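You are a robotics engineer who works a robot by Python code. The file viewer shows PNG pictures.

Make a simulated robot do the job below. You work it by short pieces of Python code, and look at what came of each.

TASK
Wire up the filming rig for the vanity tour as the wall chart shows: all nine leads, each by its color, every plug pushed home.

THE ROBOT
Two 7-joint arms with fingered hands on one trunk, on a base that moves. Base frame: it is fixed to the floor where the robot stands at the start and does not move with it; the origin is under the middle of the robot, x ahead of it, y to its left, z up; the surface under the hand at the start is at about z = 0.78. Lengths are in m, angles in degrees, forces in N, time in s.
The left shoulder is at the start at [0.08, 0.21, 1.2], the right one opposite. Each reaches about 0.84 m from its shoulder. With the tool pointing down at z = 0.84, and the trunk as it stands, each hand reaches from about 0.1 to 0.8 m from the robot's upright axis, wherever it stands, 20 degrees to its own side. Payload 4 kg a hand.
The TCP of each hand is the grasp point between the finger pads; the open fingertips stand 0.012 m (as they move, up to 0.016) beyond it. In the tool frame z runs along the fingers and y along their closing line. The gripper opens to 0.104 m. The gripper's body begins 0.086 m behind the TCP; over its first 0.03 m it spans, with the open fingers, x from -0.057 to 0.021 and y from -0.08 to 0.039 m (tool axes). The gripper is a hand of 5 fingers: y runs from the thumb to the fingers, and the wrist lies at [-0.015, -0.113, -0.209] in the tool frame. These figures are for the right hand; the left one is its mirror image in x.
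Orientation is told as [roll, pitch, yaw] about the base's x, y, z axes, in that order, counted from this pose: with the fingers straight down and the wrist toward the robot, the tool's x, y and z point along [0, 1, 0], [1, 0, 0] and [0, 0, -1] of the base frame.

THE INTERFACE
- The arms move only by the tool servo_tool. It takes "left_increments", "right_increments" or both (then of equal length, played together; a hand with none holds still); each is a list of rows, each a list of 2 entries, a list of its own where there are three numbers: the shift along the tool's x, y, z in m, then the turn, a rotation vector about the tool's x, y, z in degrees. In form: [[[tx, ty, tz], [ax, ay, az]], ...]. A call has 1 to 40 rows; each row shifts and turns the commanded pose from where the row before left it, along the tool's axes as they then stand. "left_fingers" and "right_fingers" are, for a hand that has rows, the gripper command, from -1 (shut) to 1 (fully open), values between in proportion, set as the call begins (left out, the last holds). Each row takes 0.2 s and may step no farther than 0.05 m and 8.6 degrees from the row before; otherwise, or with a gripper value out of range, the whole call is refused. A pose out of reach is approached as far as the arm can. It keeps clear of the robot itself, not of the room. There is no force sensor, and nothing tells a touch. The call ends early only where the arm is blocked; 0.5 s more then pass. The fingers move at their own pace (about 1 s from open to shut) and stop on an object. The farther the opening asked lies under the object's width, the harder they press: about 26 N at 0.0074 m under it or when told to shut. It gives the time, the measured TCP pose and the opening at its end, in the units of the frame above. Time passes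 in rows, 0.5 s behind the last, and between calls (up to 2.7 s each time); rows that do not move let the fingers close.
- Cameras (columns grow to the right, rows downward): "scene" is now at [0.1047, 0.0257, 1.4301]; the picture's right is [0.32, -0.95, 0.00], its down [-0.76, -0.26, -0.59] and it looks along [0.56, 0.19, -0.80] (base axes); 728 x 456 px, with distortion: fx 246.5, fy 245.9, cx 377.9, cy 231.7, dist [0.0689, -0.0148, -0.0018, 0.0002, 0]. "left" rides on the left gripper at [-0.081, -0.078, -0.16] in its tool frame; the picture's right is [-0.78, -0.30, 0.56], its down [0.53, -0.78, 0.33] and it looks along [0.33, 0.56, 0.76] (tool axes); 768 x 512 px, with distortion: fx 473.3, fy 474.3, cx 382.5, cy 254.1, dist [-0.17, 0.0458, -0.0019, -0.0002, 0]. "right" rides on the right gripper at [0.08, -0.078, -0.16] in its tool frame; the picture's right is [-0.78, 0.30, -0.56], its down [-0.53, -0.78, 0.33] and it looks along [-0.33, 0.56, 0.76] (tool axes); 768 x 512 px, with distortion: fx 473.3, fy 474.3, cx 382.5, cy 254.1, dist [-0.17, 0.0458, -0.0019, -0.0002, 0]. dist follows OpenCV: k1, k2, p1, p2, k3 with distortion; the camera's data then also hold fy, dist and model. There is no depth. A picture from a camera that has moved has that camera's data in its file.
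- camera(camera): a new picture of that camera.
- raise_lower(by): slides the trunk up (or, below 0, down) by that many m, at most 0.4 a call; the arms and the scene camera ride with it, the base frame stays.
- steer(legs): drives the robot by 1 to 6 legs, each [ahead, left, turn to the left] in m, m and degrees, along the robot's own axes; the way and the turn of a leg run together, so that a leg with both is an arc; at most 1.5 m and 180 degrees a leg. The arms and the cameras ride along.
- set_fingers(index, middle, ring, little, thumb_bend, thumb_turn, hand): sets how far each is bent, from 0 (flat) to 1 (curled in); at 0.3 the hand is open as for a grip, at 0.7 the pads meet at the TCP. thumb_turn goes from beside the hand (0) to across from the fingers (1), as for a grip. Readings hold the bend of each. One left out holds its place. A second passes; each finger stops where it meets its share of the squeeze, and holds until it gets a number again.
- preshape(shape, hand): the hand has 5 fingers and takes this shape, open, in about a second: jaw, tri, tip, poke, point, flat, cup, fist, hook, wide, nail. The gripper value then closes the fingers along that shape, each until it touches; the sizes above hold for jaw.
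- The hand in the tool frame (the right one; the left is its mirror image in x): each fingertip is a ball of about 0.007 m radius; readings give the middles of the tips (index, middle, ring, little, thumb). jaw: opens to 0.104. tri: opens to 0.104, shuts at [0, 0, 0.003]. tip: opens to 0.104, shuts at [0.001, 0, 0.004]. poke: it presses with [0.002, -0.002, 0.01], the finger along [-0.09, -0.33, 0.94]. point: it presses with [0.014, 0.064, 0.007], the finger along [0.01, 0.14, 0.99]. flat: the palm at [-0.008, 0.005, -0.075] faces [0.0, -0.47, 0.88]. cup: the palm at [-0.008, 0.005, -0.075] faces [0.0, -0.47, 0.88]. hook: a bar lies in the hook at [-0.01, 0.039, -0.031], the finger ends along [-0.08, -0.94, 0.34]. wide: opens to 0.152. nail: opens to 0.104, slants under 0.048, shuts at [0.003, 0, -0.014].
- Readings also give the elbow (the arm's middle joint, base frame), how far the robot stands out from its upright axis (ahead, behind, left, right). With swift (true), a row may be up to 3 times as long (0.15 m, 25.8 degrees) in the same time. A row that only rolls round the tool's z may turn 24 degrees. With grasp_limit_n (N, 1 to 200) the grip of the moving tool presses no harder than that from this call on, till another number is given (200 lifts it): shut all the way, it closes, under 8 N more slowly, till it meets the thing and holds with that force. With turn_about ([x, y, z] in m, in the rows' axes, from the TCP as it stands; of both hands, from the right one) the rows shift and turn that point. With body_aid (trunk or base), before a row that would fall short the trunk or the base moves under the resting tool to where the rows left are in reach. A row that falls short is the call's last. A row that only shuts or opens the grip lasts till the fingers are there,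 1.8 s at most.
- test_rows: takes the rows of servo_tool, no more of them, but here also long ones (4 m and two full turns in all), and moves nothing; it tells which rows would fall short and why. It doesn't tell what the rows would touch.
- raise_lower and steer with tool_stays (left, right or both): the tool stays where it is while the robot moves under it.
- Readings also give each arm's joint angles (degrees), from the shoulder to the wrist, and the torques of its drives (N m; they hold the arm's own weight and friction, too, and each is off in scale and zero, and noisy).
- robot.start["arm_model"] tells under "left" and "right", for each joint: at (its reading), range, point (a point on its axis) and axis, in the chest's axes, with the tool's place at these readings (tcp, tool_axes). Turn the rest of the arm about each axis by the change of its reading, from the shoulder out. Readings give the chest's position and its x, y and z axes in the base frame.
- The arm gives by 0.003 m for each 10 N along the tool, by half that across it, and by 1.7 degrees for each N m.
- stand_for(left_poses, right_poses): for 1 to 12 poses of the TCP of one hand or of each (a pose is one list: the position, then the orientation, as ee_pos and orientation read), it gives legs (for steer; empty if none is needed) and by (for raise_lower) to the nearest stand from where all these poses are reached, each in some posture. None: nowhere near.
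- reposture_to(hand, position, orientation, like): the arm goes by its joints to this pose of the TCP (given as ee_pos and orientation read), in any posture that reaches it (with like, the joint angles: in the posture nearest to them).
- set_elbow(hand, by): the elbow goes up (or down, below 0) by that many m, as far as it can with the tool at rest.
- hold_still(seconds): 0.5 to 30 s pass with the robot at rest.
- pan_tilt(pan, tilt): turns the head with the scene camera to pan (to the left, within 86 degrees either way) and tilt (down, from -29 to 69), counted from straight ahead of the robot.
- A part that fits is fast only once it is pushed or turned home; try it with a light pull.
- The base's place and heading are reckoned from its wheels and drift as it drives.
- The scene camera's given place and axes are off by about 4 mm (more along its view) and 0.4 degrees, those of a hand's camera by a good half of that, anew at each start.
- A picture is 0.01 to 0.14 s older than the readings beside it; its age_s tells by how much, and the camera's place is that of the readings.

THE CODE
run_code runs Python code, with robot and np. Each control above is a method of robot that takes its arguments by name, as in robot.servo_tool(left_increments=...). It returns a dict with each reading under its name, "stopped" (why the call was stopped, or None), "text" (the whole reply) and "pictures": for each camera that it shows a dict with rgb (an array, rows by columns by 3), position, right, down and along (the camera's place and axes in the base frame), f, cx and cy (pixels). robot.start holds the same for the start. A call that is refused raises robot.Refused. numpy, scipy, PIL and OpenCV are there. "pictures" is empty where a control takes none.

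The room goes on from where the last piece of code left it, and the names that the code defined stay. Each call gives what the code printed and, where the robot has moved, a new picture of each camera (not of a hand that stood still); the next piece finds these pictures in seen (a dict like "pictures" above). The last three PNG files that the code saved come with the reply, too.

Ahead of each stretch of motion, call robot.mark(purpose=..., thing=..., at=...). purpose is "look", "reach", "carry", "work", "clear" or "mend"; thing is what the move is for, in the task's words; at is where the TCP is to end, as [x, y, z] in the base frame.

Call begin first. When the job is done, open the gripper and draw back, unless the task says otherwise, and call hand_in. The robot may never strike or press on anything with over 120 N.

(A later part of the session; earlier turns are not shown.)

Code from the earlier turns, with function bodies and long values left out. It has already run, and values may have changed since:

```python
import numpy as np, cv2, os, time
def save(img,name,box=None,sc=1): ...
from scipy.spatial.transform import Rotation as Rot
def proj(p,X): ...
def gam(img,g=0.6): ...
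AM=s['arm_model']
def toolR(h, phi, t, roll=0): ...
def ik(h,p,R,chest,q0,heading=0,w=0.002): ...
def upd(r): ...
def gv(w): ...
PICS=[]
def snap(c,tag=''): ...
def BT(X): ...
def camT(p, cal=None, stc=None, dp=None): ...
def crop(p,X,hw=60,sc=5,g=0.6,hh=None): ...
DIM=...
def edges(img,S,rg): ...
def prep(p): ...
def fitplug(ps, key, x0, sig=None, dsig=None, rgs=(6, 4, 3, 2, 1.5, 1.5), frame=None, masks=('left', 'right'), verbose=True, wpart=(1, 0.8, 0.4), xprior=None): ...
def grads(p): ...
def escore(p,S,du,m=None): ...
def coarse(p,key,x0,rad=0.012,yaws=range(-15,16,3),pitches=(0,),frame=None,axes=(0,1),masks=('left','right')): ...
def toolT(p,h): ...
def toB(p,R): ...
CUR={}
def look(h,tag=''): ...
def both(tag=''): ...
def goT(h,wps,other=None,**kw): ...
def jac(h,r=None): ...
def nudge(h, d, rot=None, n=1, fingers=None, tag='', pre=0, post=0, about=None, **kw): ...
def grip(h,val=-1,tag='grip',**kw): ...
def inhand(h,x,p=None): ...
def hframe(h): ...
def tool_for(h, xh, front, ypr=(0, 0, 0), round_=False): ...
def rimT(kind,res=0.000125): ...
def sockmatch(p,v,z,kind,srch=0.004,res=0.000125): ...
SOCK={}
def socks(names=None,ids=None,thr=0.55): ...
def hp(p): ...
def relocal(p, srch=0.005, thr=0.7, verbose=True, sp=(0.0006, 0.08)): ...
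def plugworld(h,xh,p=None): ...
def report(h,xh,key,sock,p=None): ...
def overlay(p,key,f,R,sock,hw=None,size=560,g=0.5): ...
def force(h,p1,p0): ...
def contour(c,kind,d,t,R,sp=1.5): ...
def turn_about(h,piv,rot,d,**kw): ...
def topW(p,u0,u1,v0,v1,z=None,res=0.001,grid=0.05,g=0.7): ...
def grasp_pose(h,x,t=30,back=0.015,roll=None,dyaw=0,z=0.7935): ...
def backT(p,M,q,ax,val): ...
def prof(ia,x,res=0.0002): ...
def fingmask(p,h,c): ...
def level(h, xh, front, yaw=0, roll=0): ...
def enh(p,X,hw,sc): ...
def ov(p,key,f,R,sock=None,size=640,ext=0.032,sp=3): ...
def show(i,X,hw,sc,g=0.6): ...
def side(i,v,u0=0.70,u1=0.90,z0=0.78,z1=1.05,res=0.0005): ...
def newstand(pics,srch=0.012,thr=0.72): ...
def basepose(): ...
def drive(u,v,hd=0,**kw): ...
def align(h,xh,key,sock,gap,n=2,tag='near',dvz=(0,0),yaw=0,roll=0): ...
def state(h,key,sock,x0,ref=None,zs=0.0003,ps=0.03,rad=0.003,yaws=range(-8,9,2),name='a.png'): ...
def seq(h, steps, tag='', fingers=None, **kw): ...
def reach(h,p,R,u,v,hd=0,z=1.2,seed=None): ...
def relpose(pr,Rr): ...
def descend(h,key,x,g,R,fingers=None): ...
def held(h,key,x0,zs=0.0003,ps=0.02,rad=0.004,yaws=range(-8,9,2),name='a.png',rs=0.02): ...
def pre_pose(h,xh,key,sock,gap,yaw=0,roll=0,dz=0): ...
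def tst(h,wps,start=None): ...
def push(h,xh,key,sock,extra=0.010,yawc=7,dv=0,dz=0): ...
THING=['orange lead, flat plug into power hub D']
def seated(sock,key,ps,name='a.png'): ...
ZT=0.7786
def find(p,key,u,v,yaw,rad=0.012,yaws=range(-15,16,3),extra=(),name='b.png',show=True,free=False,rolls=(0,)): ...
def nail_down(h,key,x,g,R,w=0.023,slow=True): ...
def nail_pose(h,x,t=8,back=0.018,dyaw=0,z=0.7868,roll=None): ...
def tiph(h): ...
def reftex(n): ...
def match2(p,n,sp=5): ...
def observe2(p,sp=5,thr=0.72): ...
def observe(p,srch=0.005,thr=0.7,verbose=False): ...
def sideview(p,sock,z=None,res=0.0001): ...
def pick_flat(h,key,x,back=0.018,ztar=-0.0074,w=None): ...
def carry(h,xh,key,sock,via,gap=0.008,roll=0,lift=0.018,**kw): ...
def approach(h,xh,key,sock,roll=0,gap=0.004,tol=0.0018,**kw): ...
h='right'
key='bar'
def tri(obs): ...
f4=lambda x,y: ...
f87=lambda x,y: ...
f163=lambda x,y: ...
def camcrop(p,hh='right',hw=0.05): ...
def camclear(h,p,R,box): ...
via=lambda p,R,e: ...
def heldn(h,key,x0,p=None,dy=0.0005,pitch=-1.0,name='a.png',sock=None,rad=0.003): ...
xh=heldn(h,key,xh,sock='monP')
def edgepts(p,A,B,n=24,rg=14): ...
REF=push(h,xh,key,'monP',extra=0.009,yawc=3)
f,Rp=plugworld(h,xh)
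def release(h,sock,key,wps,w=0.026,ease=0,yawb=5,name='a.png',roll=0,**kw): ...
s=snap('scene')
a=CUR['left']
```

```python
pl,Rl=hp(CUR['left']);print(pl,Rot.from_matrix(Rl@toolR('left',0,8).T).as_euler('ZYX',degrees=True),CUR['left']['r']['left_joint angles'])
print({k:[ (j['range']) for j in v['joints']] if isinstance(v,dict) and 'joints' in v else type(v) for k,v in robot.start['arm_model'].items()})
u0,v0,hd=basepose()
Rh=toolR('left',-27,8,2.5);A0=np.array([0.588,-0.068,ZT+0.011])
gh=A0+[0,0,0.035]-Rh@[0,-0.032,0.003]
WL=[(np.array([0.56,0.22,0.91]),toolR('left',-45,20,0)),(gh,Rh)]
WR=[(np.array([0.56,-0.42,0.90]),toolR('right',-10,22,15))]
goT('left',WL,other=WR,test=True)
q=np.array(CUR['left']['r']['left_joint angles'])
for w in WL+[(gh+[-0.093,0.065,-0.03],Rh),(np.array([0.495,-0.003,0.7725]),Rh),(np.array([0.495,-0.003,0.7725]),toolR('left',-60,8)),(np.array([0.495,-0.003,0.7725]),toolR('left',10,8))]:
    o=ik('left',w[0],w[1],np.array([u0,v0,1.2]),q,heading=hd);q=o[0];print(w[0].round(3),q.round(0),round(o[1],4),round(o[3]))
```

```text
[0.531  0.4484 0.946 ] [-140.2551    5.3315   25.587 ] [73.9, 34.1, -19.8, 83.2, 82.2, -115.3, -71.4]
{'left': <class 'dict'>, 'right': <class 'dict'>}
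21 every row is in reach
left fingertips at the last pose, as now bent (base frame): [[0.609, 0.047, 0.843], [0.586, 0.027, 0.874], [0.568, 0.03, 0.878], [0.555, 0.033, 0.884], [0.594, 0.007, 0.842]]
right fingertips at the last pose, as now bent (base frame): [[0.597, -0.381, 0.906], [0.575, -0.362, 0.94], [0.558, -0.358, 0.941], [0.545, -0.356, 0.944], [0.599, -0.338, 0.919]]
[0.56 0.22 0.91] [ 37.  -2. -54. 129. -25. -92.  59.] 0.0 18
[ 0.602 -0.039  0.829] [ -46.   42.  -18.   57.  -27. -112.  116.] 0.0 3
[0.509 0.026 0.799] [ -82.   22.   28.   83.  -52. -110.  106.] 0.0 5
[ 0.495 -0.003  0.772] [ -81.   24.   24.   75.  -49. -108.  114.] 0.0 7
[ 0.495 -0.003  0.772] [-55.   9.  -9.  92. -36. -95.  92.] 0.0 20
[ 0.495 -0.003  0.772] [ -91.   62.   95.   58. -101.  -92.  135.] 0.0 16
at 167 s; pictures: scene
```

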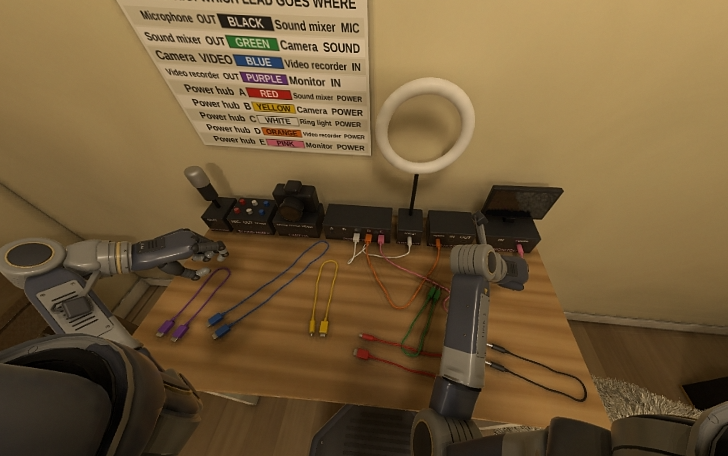

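```python
print(np.array(AM['left']['range']).round().tolist(),np.array(AM['right']['range']).round().tolist())
def best(h,p,R,u,v,hd=0,z=1.2,seeds=None):
    s=1 if h=='right' else -1
    out=[]
    for q in seeds or [[-40,40,45,70,-60,-70,90],[-30,24,3,94,-44,-98,100],[0,35,0,80,10,-60,0],[40,30,-30,90,60,-80,-70]]:
        o=ik(h,p,R,np.array([u,v,z]),np.array(q,float),heading=hd)
        if o[1]<0.001 and o[2]<1 and o[0][1]>5: out.append(o)
    if not out: return None
    return max(out,key=lambda o:o[3])
fmt=lambda o:'--' if o is None else '%s m%.0f'%(o[0].round().astype(int).tolist(),o[3])
for z in (1.2,1.26,1.32):
    print(z)
    print('  L drag idx',fmt(best('left',A0-toolR('left',-35,8,-15)@[0,0.032,0.003],toolR('left',-35,8,-15),u0,v0,0,z)))
    print('  L drag thumb',fmt(best('left',A0-Rh@[0,-0.032,0.003],Rh,u0,v0,0,z)))
    for y in (0,-27,-50): print('  L pick',y,fmt(best('left',np.array([0.495,0,0.7725]),toolR('left',y,8,2.5),u0,v0,0,z)))
    print('  R pick B',fmt(best('right',np.array([0.585,-0.085,0.7725]),toolR('right',-25,8,-2),u0,v0,0,z)))
```

```text
[[-107.0, 107.0], [-66.0, 124.0], [-147.0, 147.0], [2.0, 147.0], [-164.0, 164.0], [-115.0, 115.0], [-172.0, 172.0]] [[-107.0, 107.0], [-66.0, 124.0], [-147.0, 147.0], [2.0, 147.0], [-164.0, 164.0], [-115.0, 115.0], [-172.0, 172.0]]
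1.2
  L drag idx [-81, 48, 54, 62, -59, -88, 93] m26
  L drag thumb [-78, 49, 56, 53, -79, -88, 105] m27
  L pick 0 [-95, 53, 81, 61, -90, -96, 127] m12
  L pick -27 [-81, 23, 24, 75, -49, -109, 114] m6
  L pick -50 [-64, 12, -2, 87, -40, -101, 101] m14
  R pick B [-69, 57, 94, 68, -100, -85, 120] m30
1.26
  L drag idx [-72, 40, 38, 54, -46, -85, 103] m30
  L drag thumb [-73, 46, 50, 42, -74, -84, 114] m31
  L pick 0 [-88, 44, 70, 50, -77, -96, 136] m19
  L pick -27 [-74, 21, 15, 65, -42, -102, 124] m13
  L pick -50 [-58, 11, -9, 77, -38, -93, 109] m22
  R pick B [-65, 50, 90, 58, -93, -84, 127] m31
1.32
  L drag idx [-67, 39, 31, 42, -43, -76, 110] m39
  L drag thumb [-61, 44, 27, 24, -59, -80, 127] m22
  L pick 0 [-80, 43, 67, 34, -77, -89, 146] m26
  L pick -27 [-71, 22, 11, 52, -40, -93, 132] m22
  L pick -50 [-56, 12, -12, 65, -37, -84, 117] m31
  R pick B [-58, 43, 82, 44, -87, -82, 136] m33
at 167 s; pictures: none, as the robot has not moved
```

```python
THING[0]='green lead, first plug into Sound mixer OUT'
robot.mark(purpose="reach",thing='green lead, left plug',at=toB(gh-[0,0,0.035],Rh)[0].tolist())
upd(robot.raise_lower(by=0.10))
Rh=toolR('left',-30,8,4);gh=A0+[0,0,0.038]-Rh@[0,-0.033,0.003]
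WL=[(np.array([0.57,0.22,0.97]),toolR('left',-65,14,0)),(gh+[0,0.02,0.03],Rh),(gh,Rh,0.02)]
r=goT('left',WL,other=WR,fingers=gv(0.052),tag='hover')
a=CUR['left'];relocal(a);print(np.array(r['left_fingertips'])*1e3,r['right_joint angles'])
save(topW(a,0.48,0.66,-0.16,0.04,res=0.00025,grid=0.02),'a.png')
```

```text
[left 184] rows 21 err mm [2.1 1.2 1.3] deg 0.13 at [ 0.6061 -0.0382  0.8341] w 0.0524 q [-37, 45, -49, 43, -4, -99, 132] elb [0.4  0.15 1.08] t 174.3
pic 184 left labels 10 shift mm [ 0.5 -1.2 -0.2] rot [-0.03 -0.07 -0.07] res 0.39
[[ -0.4  33.  -11.4]
 [  8.3  -4.1 -47.6]
 [ 25.1  -6.2 -54.5]
 [ 36.7  -9.2 -62. ]
 [  0.2 -33.8 -12. ]] [-23.6, 24.4, 77.0, 98.9, -26.4, -74.3, 52.3]
at 174 s; pictures: scene, right, left, a.png
```

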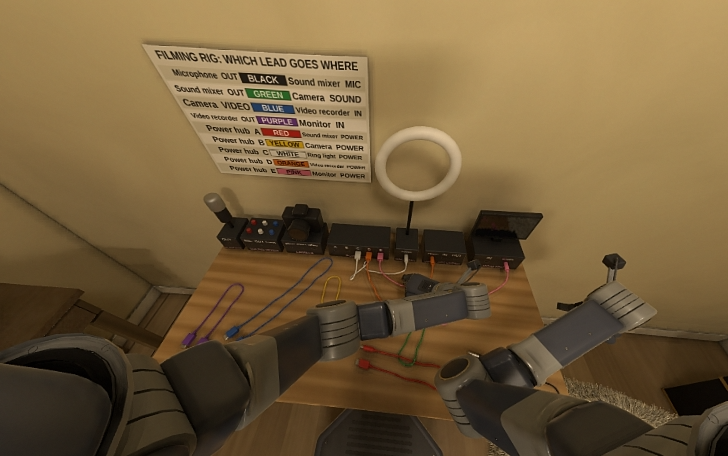

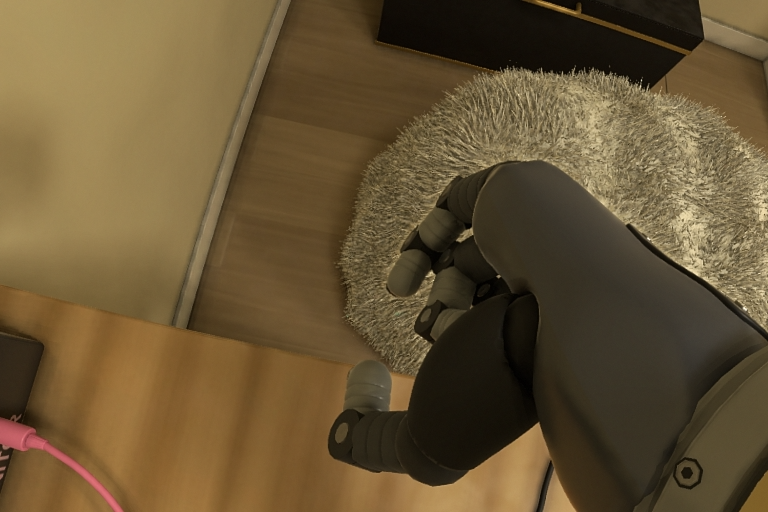

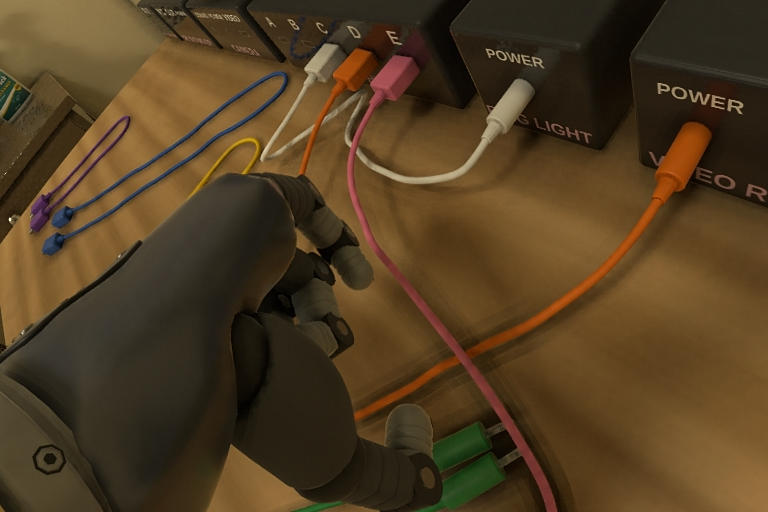

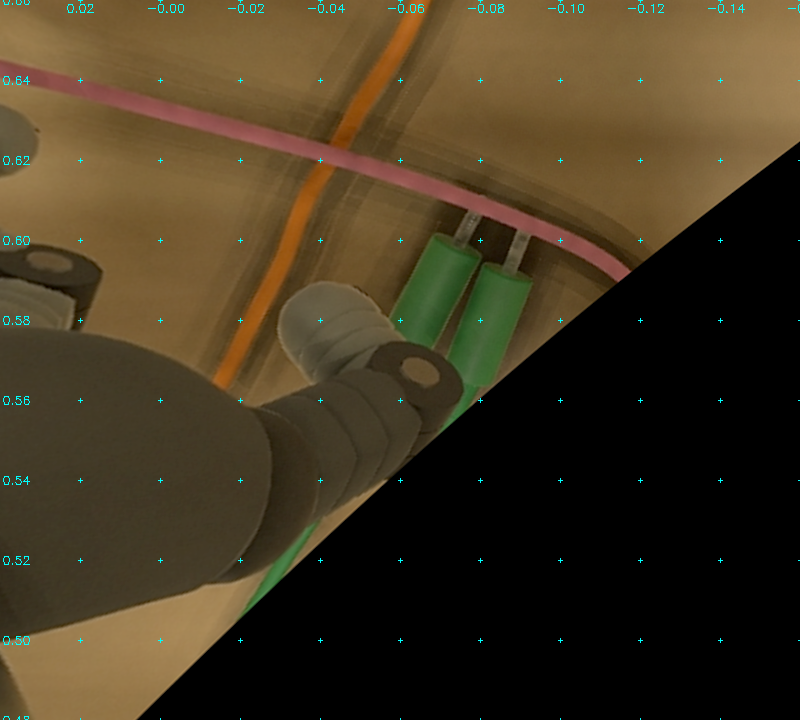

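```python
DIM['j35']=('round',np.array([0.0275,0.012,0.014,0.0035,0.010,0.0037,0.0025]))
xB=find(a,'j35',0.592,-0.087,-20,rad=0.004,yaws=range(-6,7,2),show=False)
xB,d,imB=fitplug([a],'j35',xB,sig=[.02,.02,.0003,.5,.015,.015],dsig=np.array([1,1,.01,1,.01,.01,.01])*0.001,rgs=(2.5,2,1.5))
xA=find(a,'j35',0.598,-0.0745,-28,rad=0.004,yaws=range(-6,7,2),show=False)
xA,d2,imA=fitplug([a],'j35',xA,sig=[.02,.02,.0003,.5,.015,.015],dsig=np.array([.01,1,.01,1,.01,.01,.01])*0.001,rgs=(2.5,2,1.5))
save(np.hstack([imA,imB]),'a.png')
print(CUR['right']['r']['right_elbow'],BT(CUR['right']['r']['right_elbow']))
```

```text
j35 pos [592.3 -86.9 784.7] ypr [-22.9   0.1   0. ] sd [0.12 0.11 0.3 ] [0.3 0.8 0. ] med|e| [0.43] n [123]
j35 pos [592.1 -87.  784.7] ypr [-21.7   0.    0. ] sd [0.12 0.1  0.3 ] [0.3 0.8 0. ] med|e| [0.07] n [120]
  dims [27.51 13.13 14.    3.63 10.    3.7   2.5 ] sd [1.   0.08 0.01 0.13 0.01 0.01 0.01]
j35 pos [599.  -74.5 784.7] ypr [-27.9  -0.    0. ] sd [0.1  0.12 0.3 ] [0.4 0.8 0. ] med|e| [0.34] n [111]
j35 pos [598.8 -74.4 784.7] ypr [-28.   -0.1   0. ] sd [0.1  0.11 0.3 ] [0.3 0.8 0. ] med|e| [0.1] n [112]
  dims [27.5  13.27 14.    3.69 10.    3.7   2.5 ] sd [0.01 0.08 0.01 0.16 0.01 0.01 0.01]
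[0.3414, -0.0592, 1.0252] [ 0.3325 -0.0975  1.0252]
at 174 s; pictures: a.png
```

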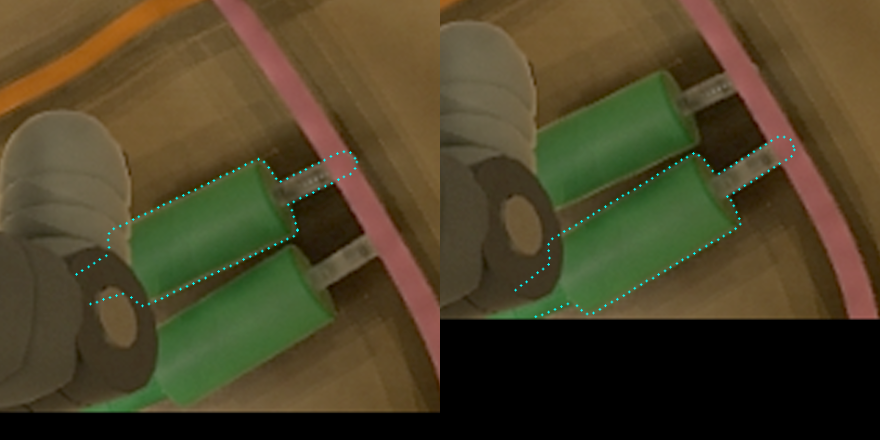

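```python
DIM['j35']=('round',np.array([0.0275,0.013,0.014,0.0036,0.010,0.0039,0.0025]))
h='left';key='j35'
dA=np.array([np.cos(xA[3]),np.sin(xA[3]),0]);P0=xA[:3]-0.019*dA;P0[2]=ZT+0.013+0.007
Rh=toolR('left',-32,8,4);th=np.array([0,-0.054,-0.002])
Wd=[(P0+[0,0,0.008]-Rh@th,Rh,0.008)]
print(tst(h,Wd+[(np.array([0.497,-0.004,P0[2]])-Rh@th,Rh)]))
r=goT(h,Wd,fingers=gv(0.092),tag='over');relocal(CUR[h])
tp,Rt=hp(CUR[h]);T=np.array(r['left_fingertips']);print(T*1e3,'thumb-P0',((tp+Rt@T[4]-P0)*1e3).round(1),'index',(tp+Rt@T[0]).round(3))
```

```text
(8, True, 'every row is in reach')
[left 186] rows 5 err mm [-1.  -0.4 -1.2] deg 0.2 at [ 0.6099 -0.0203  0.8072] w 0.0934 q [-33, 41, -50, 44, -6, -95, 130] elb [0.4  0.16 1.07] t 175.7
pic 186 left labels 2 shift mm [1.1 0.2 0.4] rot [-0.02  0.11 -0.08] res {'ringN': 0.2, 'camN': 0.3}
[[ -0.2  53.4   3.7]
 [  8.3  -4.1 -47.6]
 [ 25.1  -6.2 -54.5]
 [ 36.7  -9.2 -62. ]
 [  0.5 -53.4   3.3]] thumb-P0 [1.2 0.1 1.8] index [0.64  0.025 0.807]
at 176 s; pictures: scene, left
```

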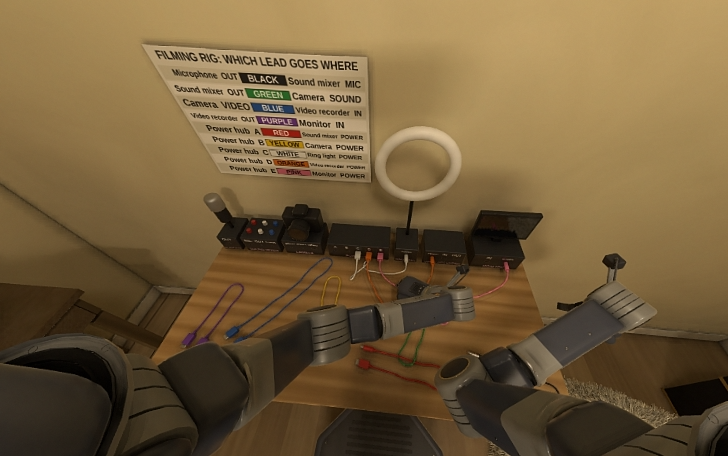

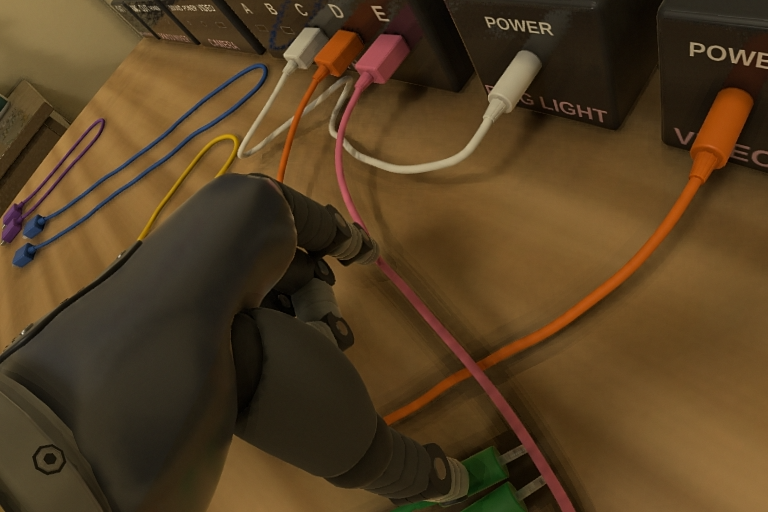

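```python
robot.mark(purpose="work",thing='green lead, slide the left plug clear of the other',at=toB(np.array([0.527,0.04,0.803]),Rh)[0].tolist())
REF=CUR[h]
seq(h,[([-0.001,0,-0.004],None,2),(-0.036*dA,None,3),([-0.024,0.018,0],[0,0,-4],2),([-0.024,0.024,0],[0,0,-5],3)],tag='drag')
force(h,CUR[h],REF);relocal(CUR[h]);tp,Rt=hp(CUR[h]);T=np.array(CUR[h]['r']['left_fingertips']);print(T[4]*1e3,'thumb',(tp+Rt@T[4]).round(4))
save(topW(CUR[h],0.42,0.66,-0.14,0.12,res=0.0003,grid=0.02),'a.png')
```

```text
[left 188] asked [-80.8  58.9  -4. ] moved [-80.2  57.6  -3.7] turn [ 0.2 -0.4 -9. ] at [0.5297 0.0374 0.8035] w 0.0929 t 178.3
force on plug (u,v,z) [-1.9 -0.2 -0.9] resid [ 0.36 -2.76  0.53  0.66 -0.36  0.15  0.06]
pic 188 left labels 1 shift mm [0.1 0.1 0.3] rot [ 0.05 -0.03 -0.  ] res {'camN': 0.1}
[  0.5 -53.4   3.3] thumb [ 0.4952 -0.0025  0.7966]
at 178 s; pictures: scene, left, a.png
```

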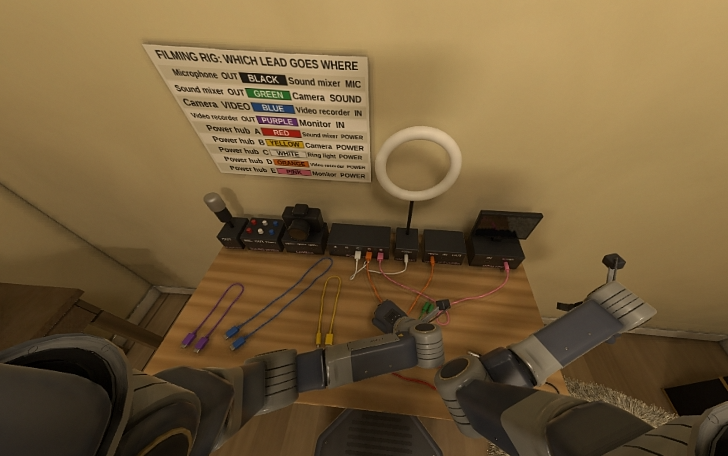

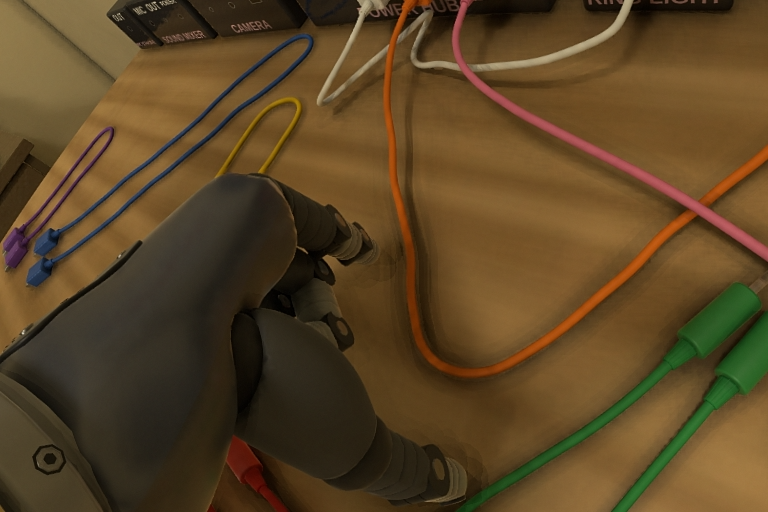

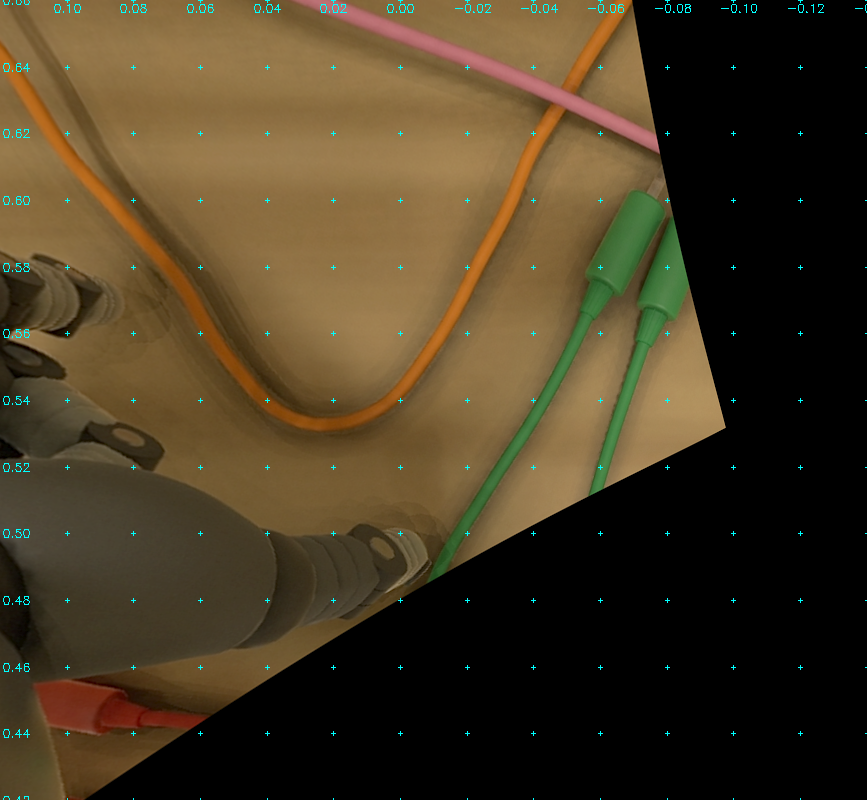

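```python
ims=[]
for i in (184,186,188):
    p=PICS[i];c=camT(p);tp,Rt=hp(p);T=tp+Rt@np.array(p['r']['left_fingertips'])[4];d=np.linalg.norm(T-c['position'])
    im,M=crop(p,T,60,4,0.55);im=im.copy();v=(T-c['position'])/d;e1=np.cross(v,[0,0,1]);e1/=np.linalg.norm(e1);e2=np.cross(v,e1)
    for t in np.linspace(0,2*np.pi,40):
        q=M@np.r_[proj(c,T+0.007*(e1*np.cos(t)+e2*np.sin(t)))[0],1];cv2.circle(im,(int(q[0]),int(q[1])),1,(0,255,255),-1)
    ims.append(cv2.resize(im,(440,440)))
save(np.hstack(ims),'a.png')
xA2=find(CUR[h],'j35',0.599,-0.0745,-28,rad=0.004,yaws=range(-6,7,2),show=False,extra=())
```

```text
j35 pos [598.7 -74.  784.9] ypr [-28.7  -0.2  -0. ] sd [0.14 0.06 0.27] [0.2 0.8 0. ] med|e| [0.16] n [184]
at 178 s; pictures: a.png
```

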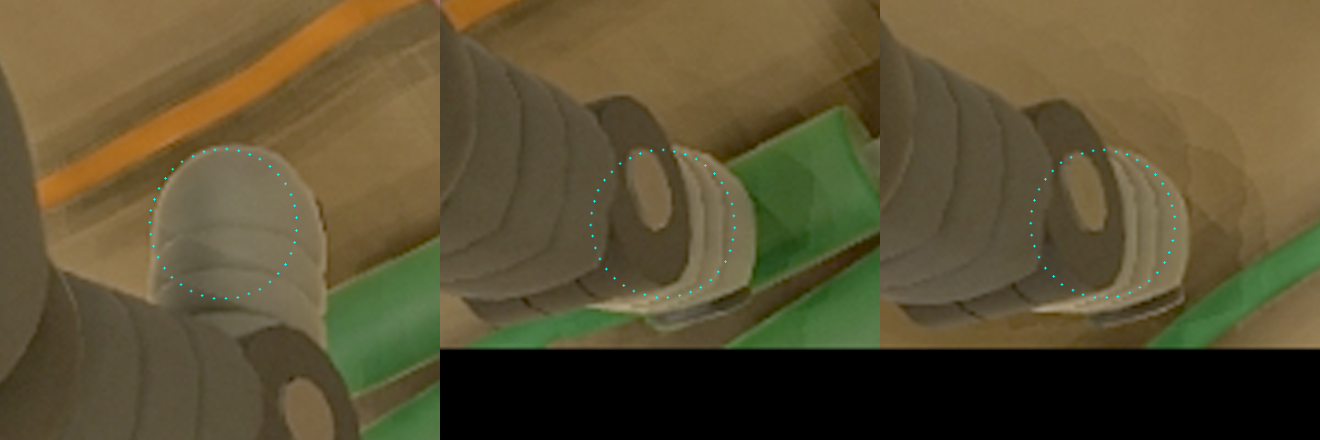

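```python
xA=xA2;dA=np.array([np.cos(xA[3]),np.sin(xA[3]),0]);P0=xA[:3]-0.014*dA;P0[2]=ZT+0.013+0.007
Rh=toolR('left',-32,8,1);th=np.array([-0.0005,-0.0542,0.0033])
robot.mark(purpose="mend",thing='green lead, slide the left plug clear of the other',at=toB(P0-Rh@th,Rh)[0].tolist())
REF=CUR[h]
r=goT(h,[(P0+[-0.008,0.004,0.009]-Rh@th,Rh,0.03),(P0+[0,0,0.004]-Rh@th,Rh,0.005),(P0+[0,0,-0.0045]-Rh@th,Rh,0.003)],tag='press');relocal(CUR[h])
tp,Rt=hp(CUR[h]);T=np.array(r['left_fingertips']);print(T[4]*1e3,'thumb-P0',((tp+Rt@T[4]-P0)*1e3).round(1),'index',(tp+Rt@T[0]).round(3))
force(h,CUR[h],PICS[186])
im,M=crop(CUR[h],P0,90,4,0.55);save(im,'a.png')
```

```text
[left 190] rows 10 err mm [ 0.2 -0.4  3.1] deg 0.53 at [ 0.6145 -0.0213  0.8013] w 0.095 q [-32, 41, -49, 44, -5, -92, 129] elb [0.39 0.17 1.06] t 180.7
pic 190 left labels 2 shift mm [ 0.3 -0.3 -0.2] rot [0.01 0.06 0.04] res {'ringN': 0.0, 'camN': 0.1}
[  0.  -57.8   1.5] thumb-P0 [-2.  -3.5  0.5] index [0.644 0.023 0.798]
force on plug (u,v,z) [ 1.  -0.1 -6.5] resid [ 0.42 -0.04 -0.31  0.25  0.    0.03 -0.11]
at 181 s; pictures: scene, left, a.png
```

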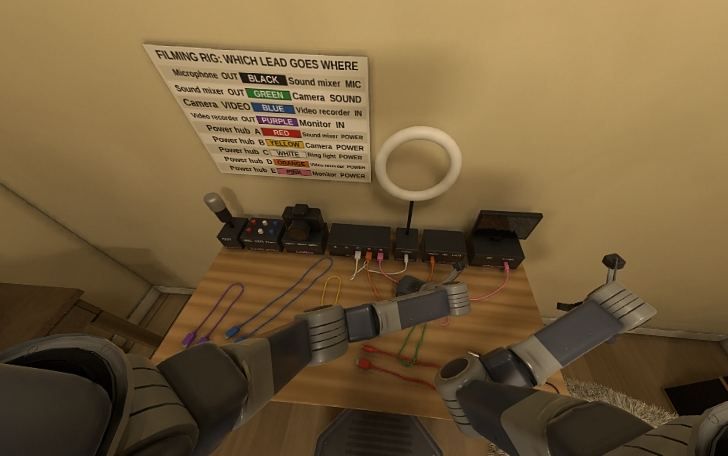

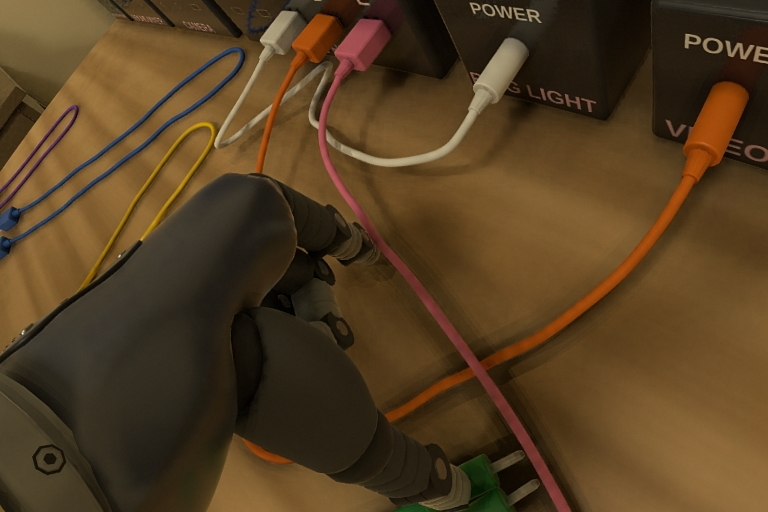

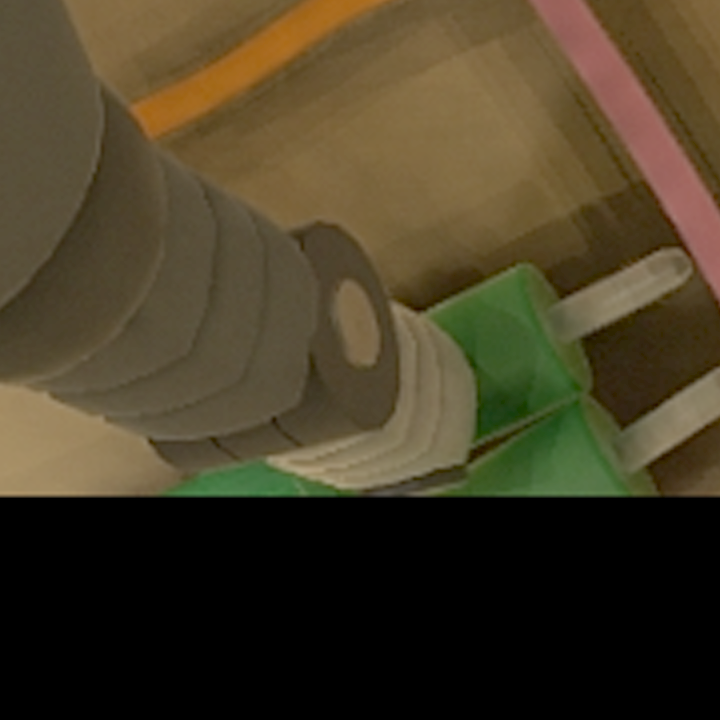

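```python
robot.mark(purpose="work",thing='green lead, slide the left plug clear of the other',at=toB(np.array([0.527,0.04,0.801]),Rh)[0].tolist())
seq(h,[(-0.035*dA+[0.001,0.002,0.0008],None,5)],tag='drag')
relocal(CUR[h]);tp,Rt=hp(CUR[h]);T=np.array(CUR[h]['r']['left_fingertips']);print(T[4]*1e3,'thumb',(tp+Rt@T[4]).round(4));force(h,CUR[h],PICS[186])
save(topW(CUR[h],0.48,0.66,-0.14,0.06,res=0.00025,grid=0.02),'a.png')
```

```text
[left 192] asked [-29.7  18.8   0.8] moved [-28.6  19.   -1. ] turn [ 0.3  0.2 -0. ] at [ 0.586  -0.0023  0.8003] w 0.0957 t 182.2
pic 192 left labels 1 shift mm [-0.3  0.6  0. ] rot [-0.01 -0.05 -0.02] res {'ringN': 0.1}
[  0.  -53.3   2.5] thumb [ 0.5576 -0.0469  0.7972]
force on plug (u,v,z) [ 0.  -0.5 -1.4] resid [-0.04 -0.4   0.29  0.16 -0.06  0.02 -0.02]
at 182 s; pictures: scene, left, a.png
```

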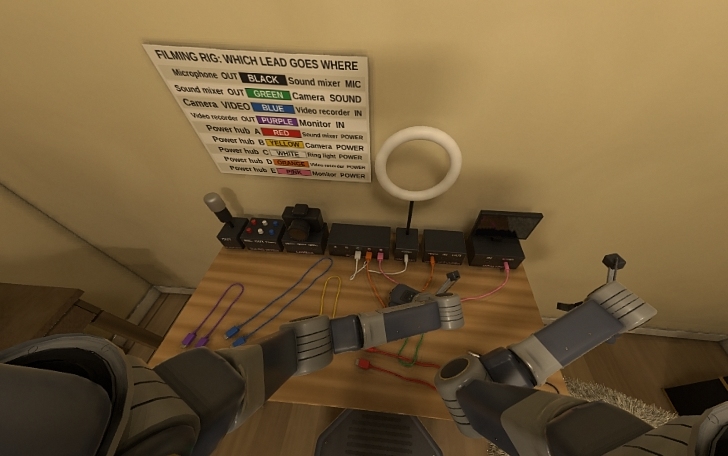

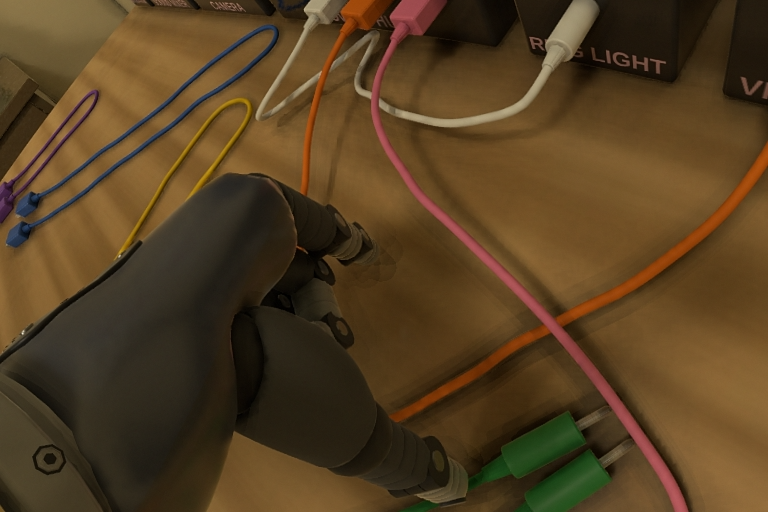

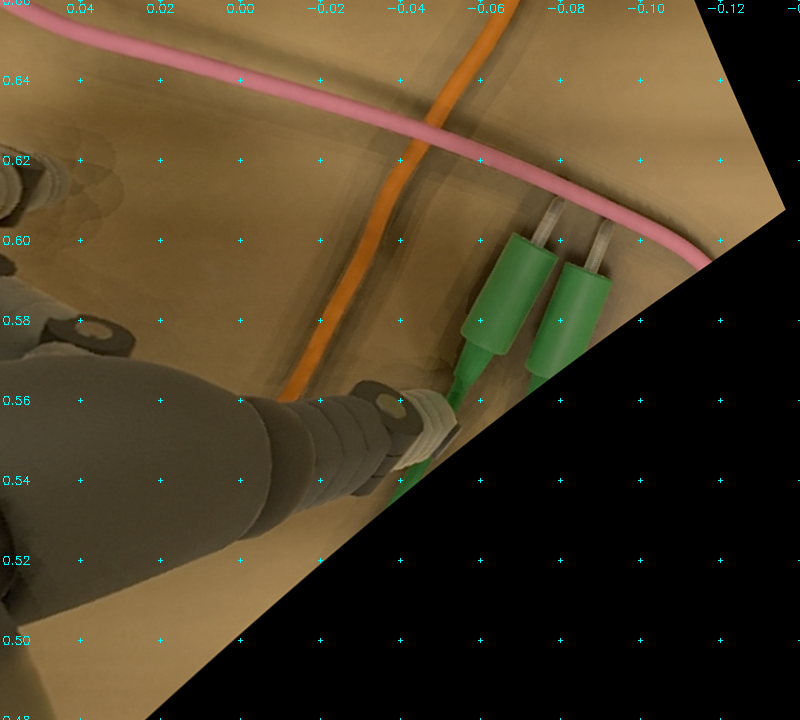

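```python
dB=np.array([np.cos(xB[3]),np.sin(xB[3]),0]);rB=np.array([dB[1],-dB[0],0])
def Bf(s_,l,z): q=xB[:3]-s_*1e-3*dB+l*1e-3*rB;q[2]=z;return q
Rh=toolR('left',-26,8,5);th=np.array([-0.001,-0.054,0.003])
pts=[Bf(46,-9,0.797),Bf(45,-9,0.7892),Bf(35,1,0.7892),Bf(24,10,0.7892),Bf(17,19,0.7892),Bf(16,27,0.7892)]
W=[(q-Rh@th,Rh,0.006) for q in pts]
robot.mark(purpose="work",thing='green lead, push the right plug clear of the left one',at=toB(W[-1][0],Rh)[0].tolist())
r=goT(h,W,tag='aside')
relocal(CUR[h]);tp,Rt=hp(CUR[h]);T=np.array(CUR[h]['r']['left_fingertips']);print(T[4]*1e3,'thumb',(tp+Rt@T[4]).round(4));force(h,CUR[h],PICS[186])
save(topW(CUR[h],0.50,0.68,-0.17,0.03,res=0.00025,grid=0.02),'a.png')
```

```text
[left 194] rows 13 err mm [ 0.9  0.5 -0.1] deg 0.25 at [ 0.5903 -0.057   0.7967] w 0.0909 q [-48, 49, -45, 24, 0, -92, 139] elb [0.39 0.11 1.09] t 185.2
pic 194 left labels 2 shift mm [-0.9 -0.4 -0.7] rot [-0.08 -0.02  0.04] res {'ringN': 0.1, 'recV': 0.1}
[  0.6 -54.5   2. ] thumb [ 0.5651 -0.1059  0.7891]
force on plug (u,v,z) [-0.4  0.2  1. ] resid [ 0.17  0.93 -0.73 -0.51  0.2   0.02 -0.05]
at 185 s; pictures: scene, left, a.png
```

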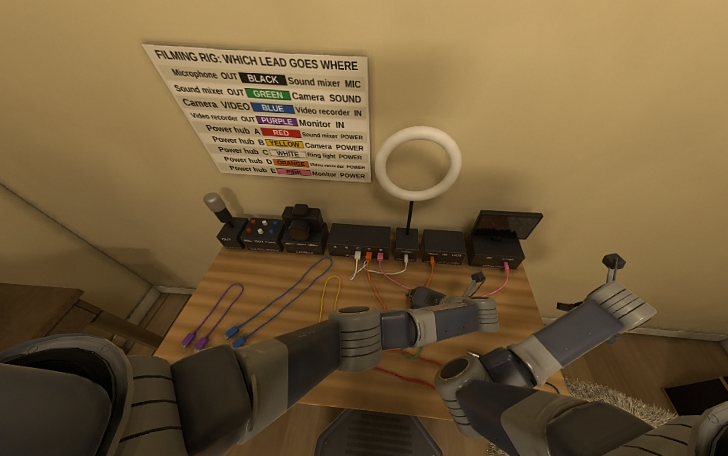

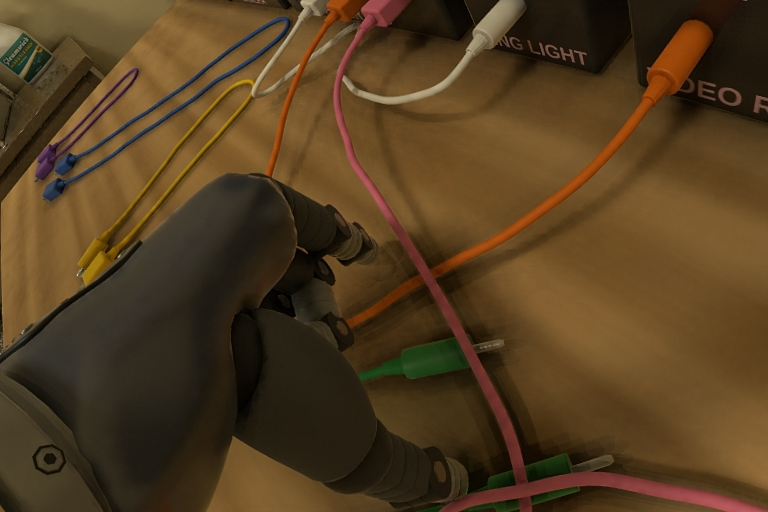

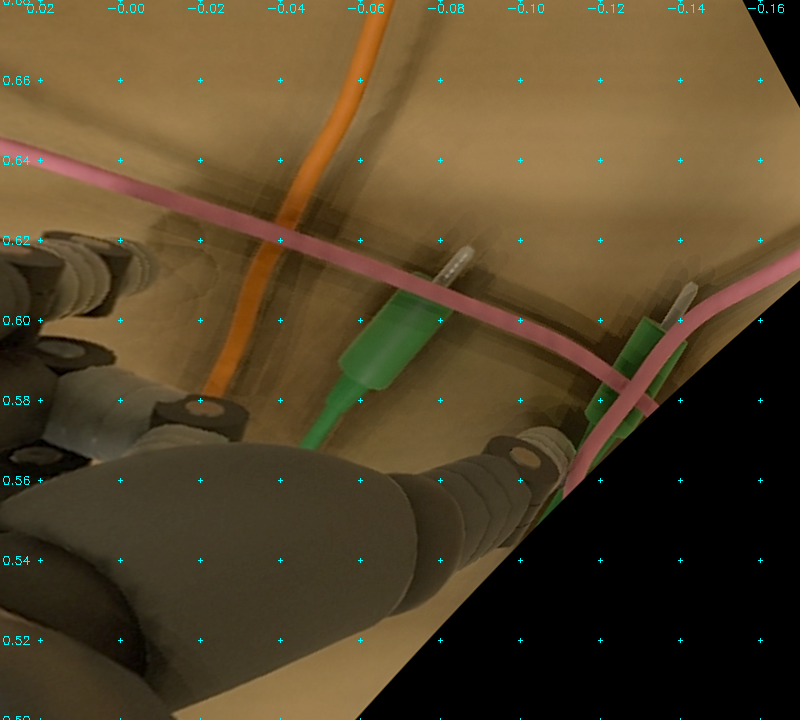

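```python
x=find(CUR[h],'j35',0.607,-0.078,-37,rad=0.004,yaws=range(-6,7,2),show=False)
x,d,im=fitplug([CUR[h]],'j35',x,sig=[.02,.02,.0003,.5,.015,.015],dsig=np.array([1,.3,2,.3,1,.3,.3])*0.001,rgs=(4,2.5,2,1.5));save(im,'b.png')
g,R=nail_pose(h,x,back=0.020);p,R0=hp(CUR[h])
robot.mark(purpose="reach",thing='green lead, left plug',at=toB(g,R)[0].tolist())
r=goT(h,[(p+[0.002,0.005,0.020],R0,0.007),(g+[-0.002,0.001,0.030],R,0.003),(g,R,0.008)],fingers=gv(0.022),tag='at')
a=CUR[h];relocal(a,verbose=False)
x,_,im=fitplug([a],key,x,sig=[.01,.01,.0003,.3,.02,.01],rgs=(3,2,1.5));xh=inhand(h,x);print('in hand',(xh[:3]*1e3).round(1),np.degrees(xh[3:]).round(1),(np.array(r['left_fingertips'])[[0,4]]*1e3).tolist());tiph(h);force(h,a,PICS[194]);save(im,'a.png')
```

```text
j35 pos [607.9 -79.1 785.1] ypr [-40.8  -0.1   0. ] sd [0.1  0.17 0.28] [0.3 0.8 0. ] med|e| [0.15] n [167]
j35 pos [608.  -79.2 785.1] ypr [-40.8  -0.2   0. ] sd [0.11 0.18 0.3 ] [0.4 0.8 0. ] med|e| [0.1] n [163]
  dims [27.73 12.98 13.33  3.56 10.15  3.94  2.6 ] sd [0.21 0.07 0.24 0.12 0.96 0.25 0.23]
[left 196] rows 14 err mm [-2.2 -0.5  1.3] deg 0.49 at [ 0.5911 -0.0661  0.7737] w 0.0211 q [-42, 43, -50, 33, -4, -84, 131] elb [0.38 0.14 1.07] t 188.6
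j35 pos [607.6 -79.1 785.1] ypr [-41.1  -0.5   0. ] sd [0.12 0.18 0.27] [0.6 1.  0. ] med|e| [0.11] n [139]
in hand [20.4  1.6 11.3] [-0.3 -0.1 -2.8] [[-2.3, 18.2, -12.1], [-2.2, -16.6, -16.2]]
tip heights [0.7869, 0.7892] [0.14, 11.2, 0.72, 2.54, -0.37, -0.23, -0.29]
force on plug (u,v,z) [ 1.3 -0.6 -5.5] resid [-0.13 -0.2   0.45  0.03 -0.07  0.01 -0.03]
at 189 s; pictures: scene, left, b.png, a.png
```

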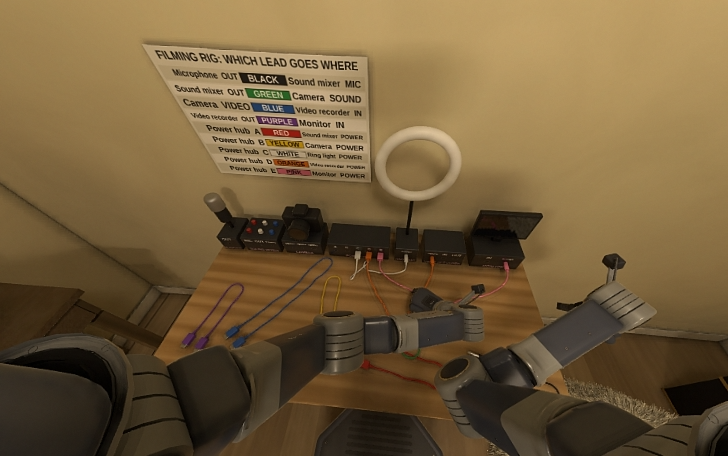

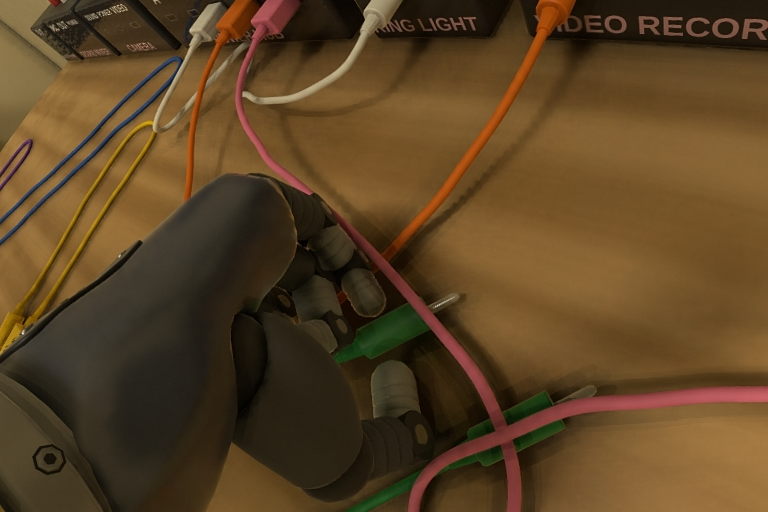

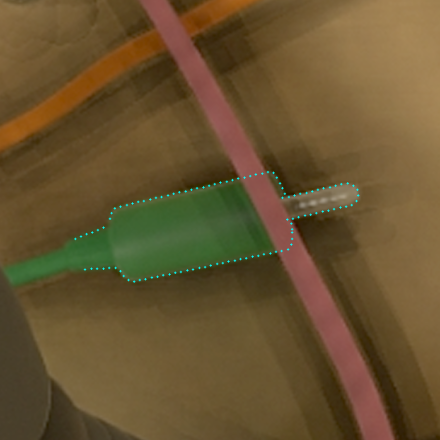

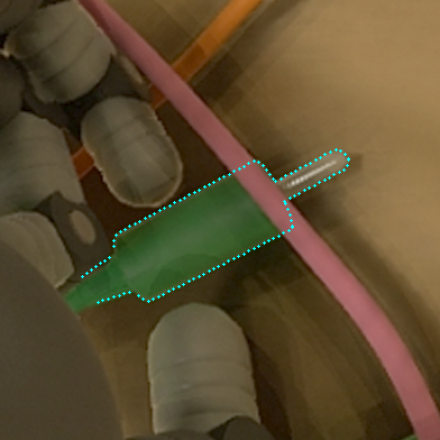

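```python
DIM['j35']=('round',np.array([0.0276,0.013,0.0133,0.0035,0.010,0.0039,0.0026]))
grip(h,grasp_limit_n=5);tiph(h);relocal(CUR[h],verbose=False);force(h,CUR[h],PICS[194])
xh=held(h,key,inhand(h,x),zs=0.0003,ps=0.02)
```

```text
[left 198] w 0.0078 tips [[-3.3, 10.0, -13.0], [-3.2, -13.4, -15.4]] at [ 0.5914 -0.0661  0.7732] tq [-0.27, 11.47, 0.68, 2.54, -0.37, -0.33, -0.32] t 189.9
tip heights [0.7871, 0.7883] [-0.27, 11.47, 0.68, 2.54, -0.37, -0.33, -0.32]
force on plug (u,v,z) [ 0.6 -0.5 -4.6] resid [-0.35 -0.08  0.41 -0.17 -0.09  0.01 -0.05]
j35 pos [21.3 -1.8 12.1] ypr [ 0.2  0.3 -2.8] sd [0.13 0.14 0.28] [0.5 0.9 0. ] med|e| [0.21] n [116]
   tips [[-3.3, 10.0, -13.0], [-3.2, -13.4, -15.4]]
at 190 s; pictures: scene, left, a.png
```

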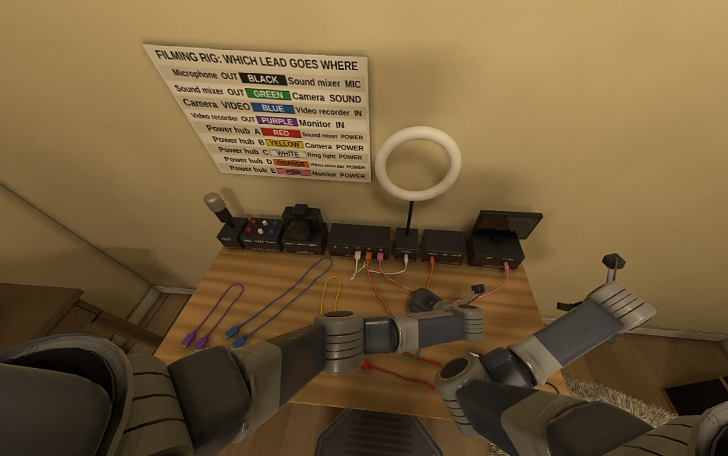

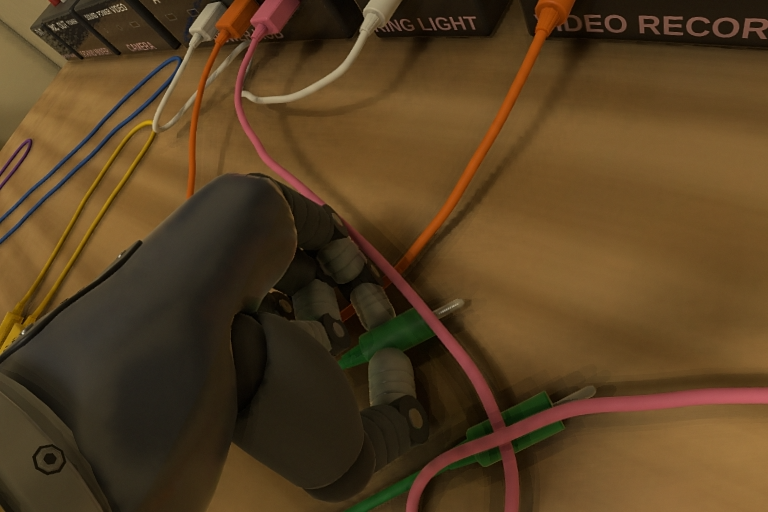

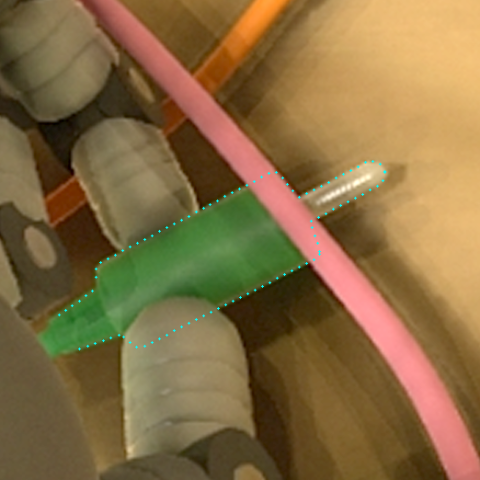

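```python
robot.mark(purpose="carry",thing='green lead, first plug to Sound mixer OUT',at=toB(np.array([0.733,0.53,0.806]),np.eye(3))[0].tolist())
dA=np.array([np.cos(x[3]),np.sin(x[3]),0])
seq(h,[([0,0,0.005]-0.002*dA,None,1),([0,0,0.003]-0.022*dA,None,2),([0,0,0.016]-0.02*dA,None,2)],tag='lift')
grip(h,grasp_limit_n=200);relocal(CUR[h],verbose=False)
xh=heldn(h,key,xh,dy=0.0003)
```

```text
[left 200] asked [-33.1  28.9  24. ] moved [-33.5  31.3  22.4] turn [ 0.1  0.1 -0. ] at [ 0.5579 -0.0348  0.7956] w 0.0067 t 191.4
[left 202] w 0.0047 tips [[-3.9, 8.3, -13.5], [-1.0, -12.0, -15.9]] at [ 0.5581 -0.0359  0.7956] tq [-0.03, 11.39, 1.2, 3.9, -0.71, -0.54, -0.22] t 192.0
j35 pos [20.3 -5.2 12.3] ypr [-8.8 -1.  -2.8] sd [0.1  0.06 0.1 ] [0.3 0.2 0. ] med|e| [0.25] n [133]
  pinch at [ 0.6 -2.2 12. ] tips mid [ 0.4 -1.9 14.9]
at 192 s; pictures: scene, left, a.png
```

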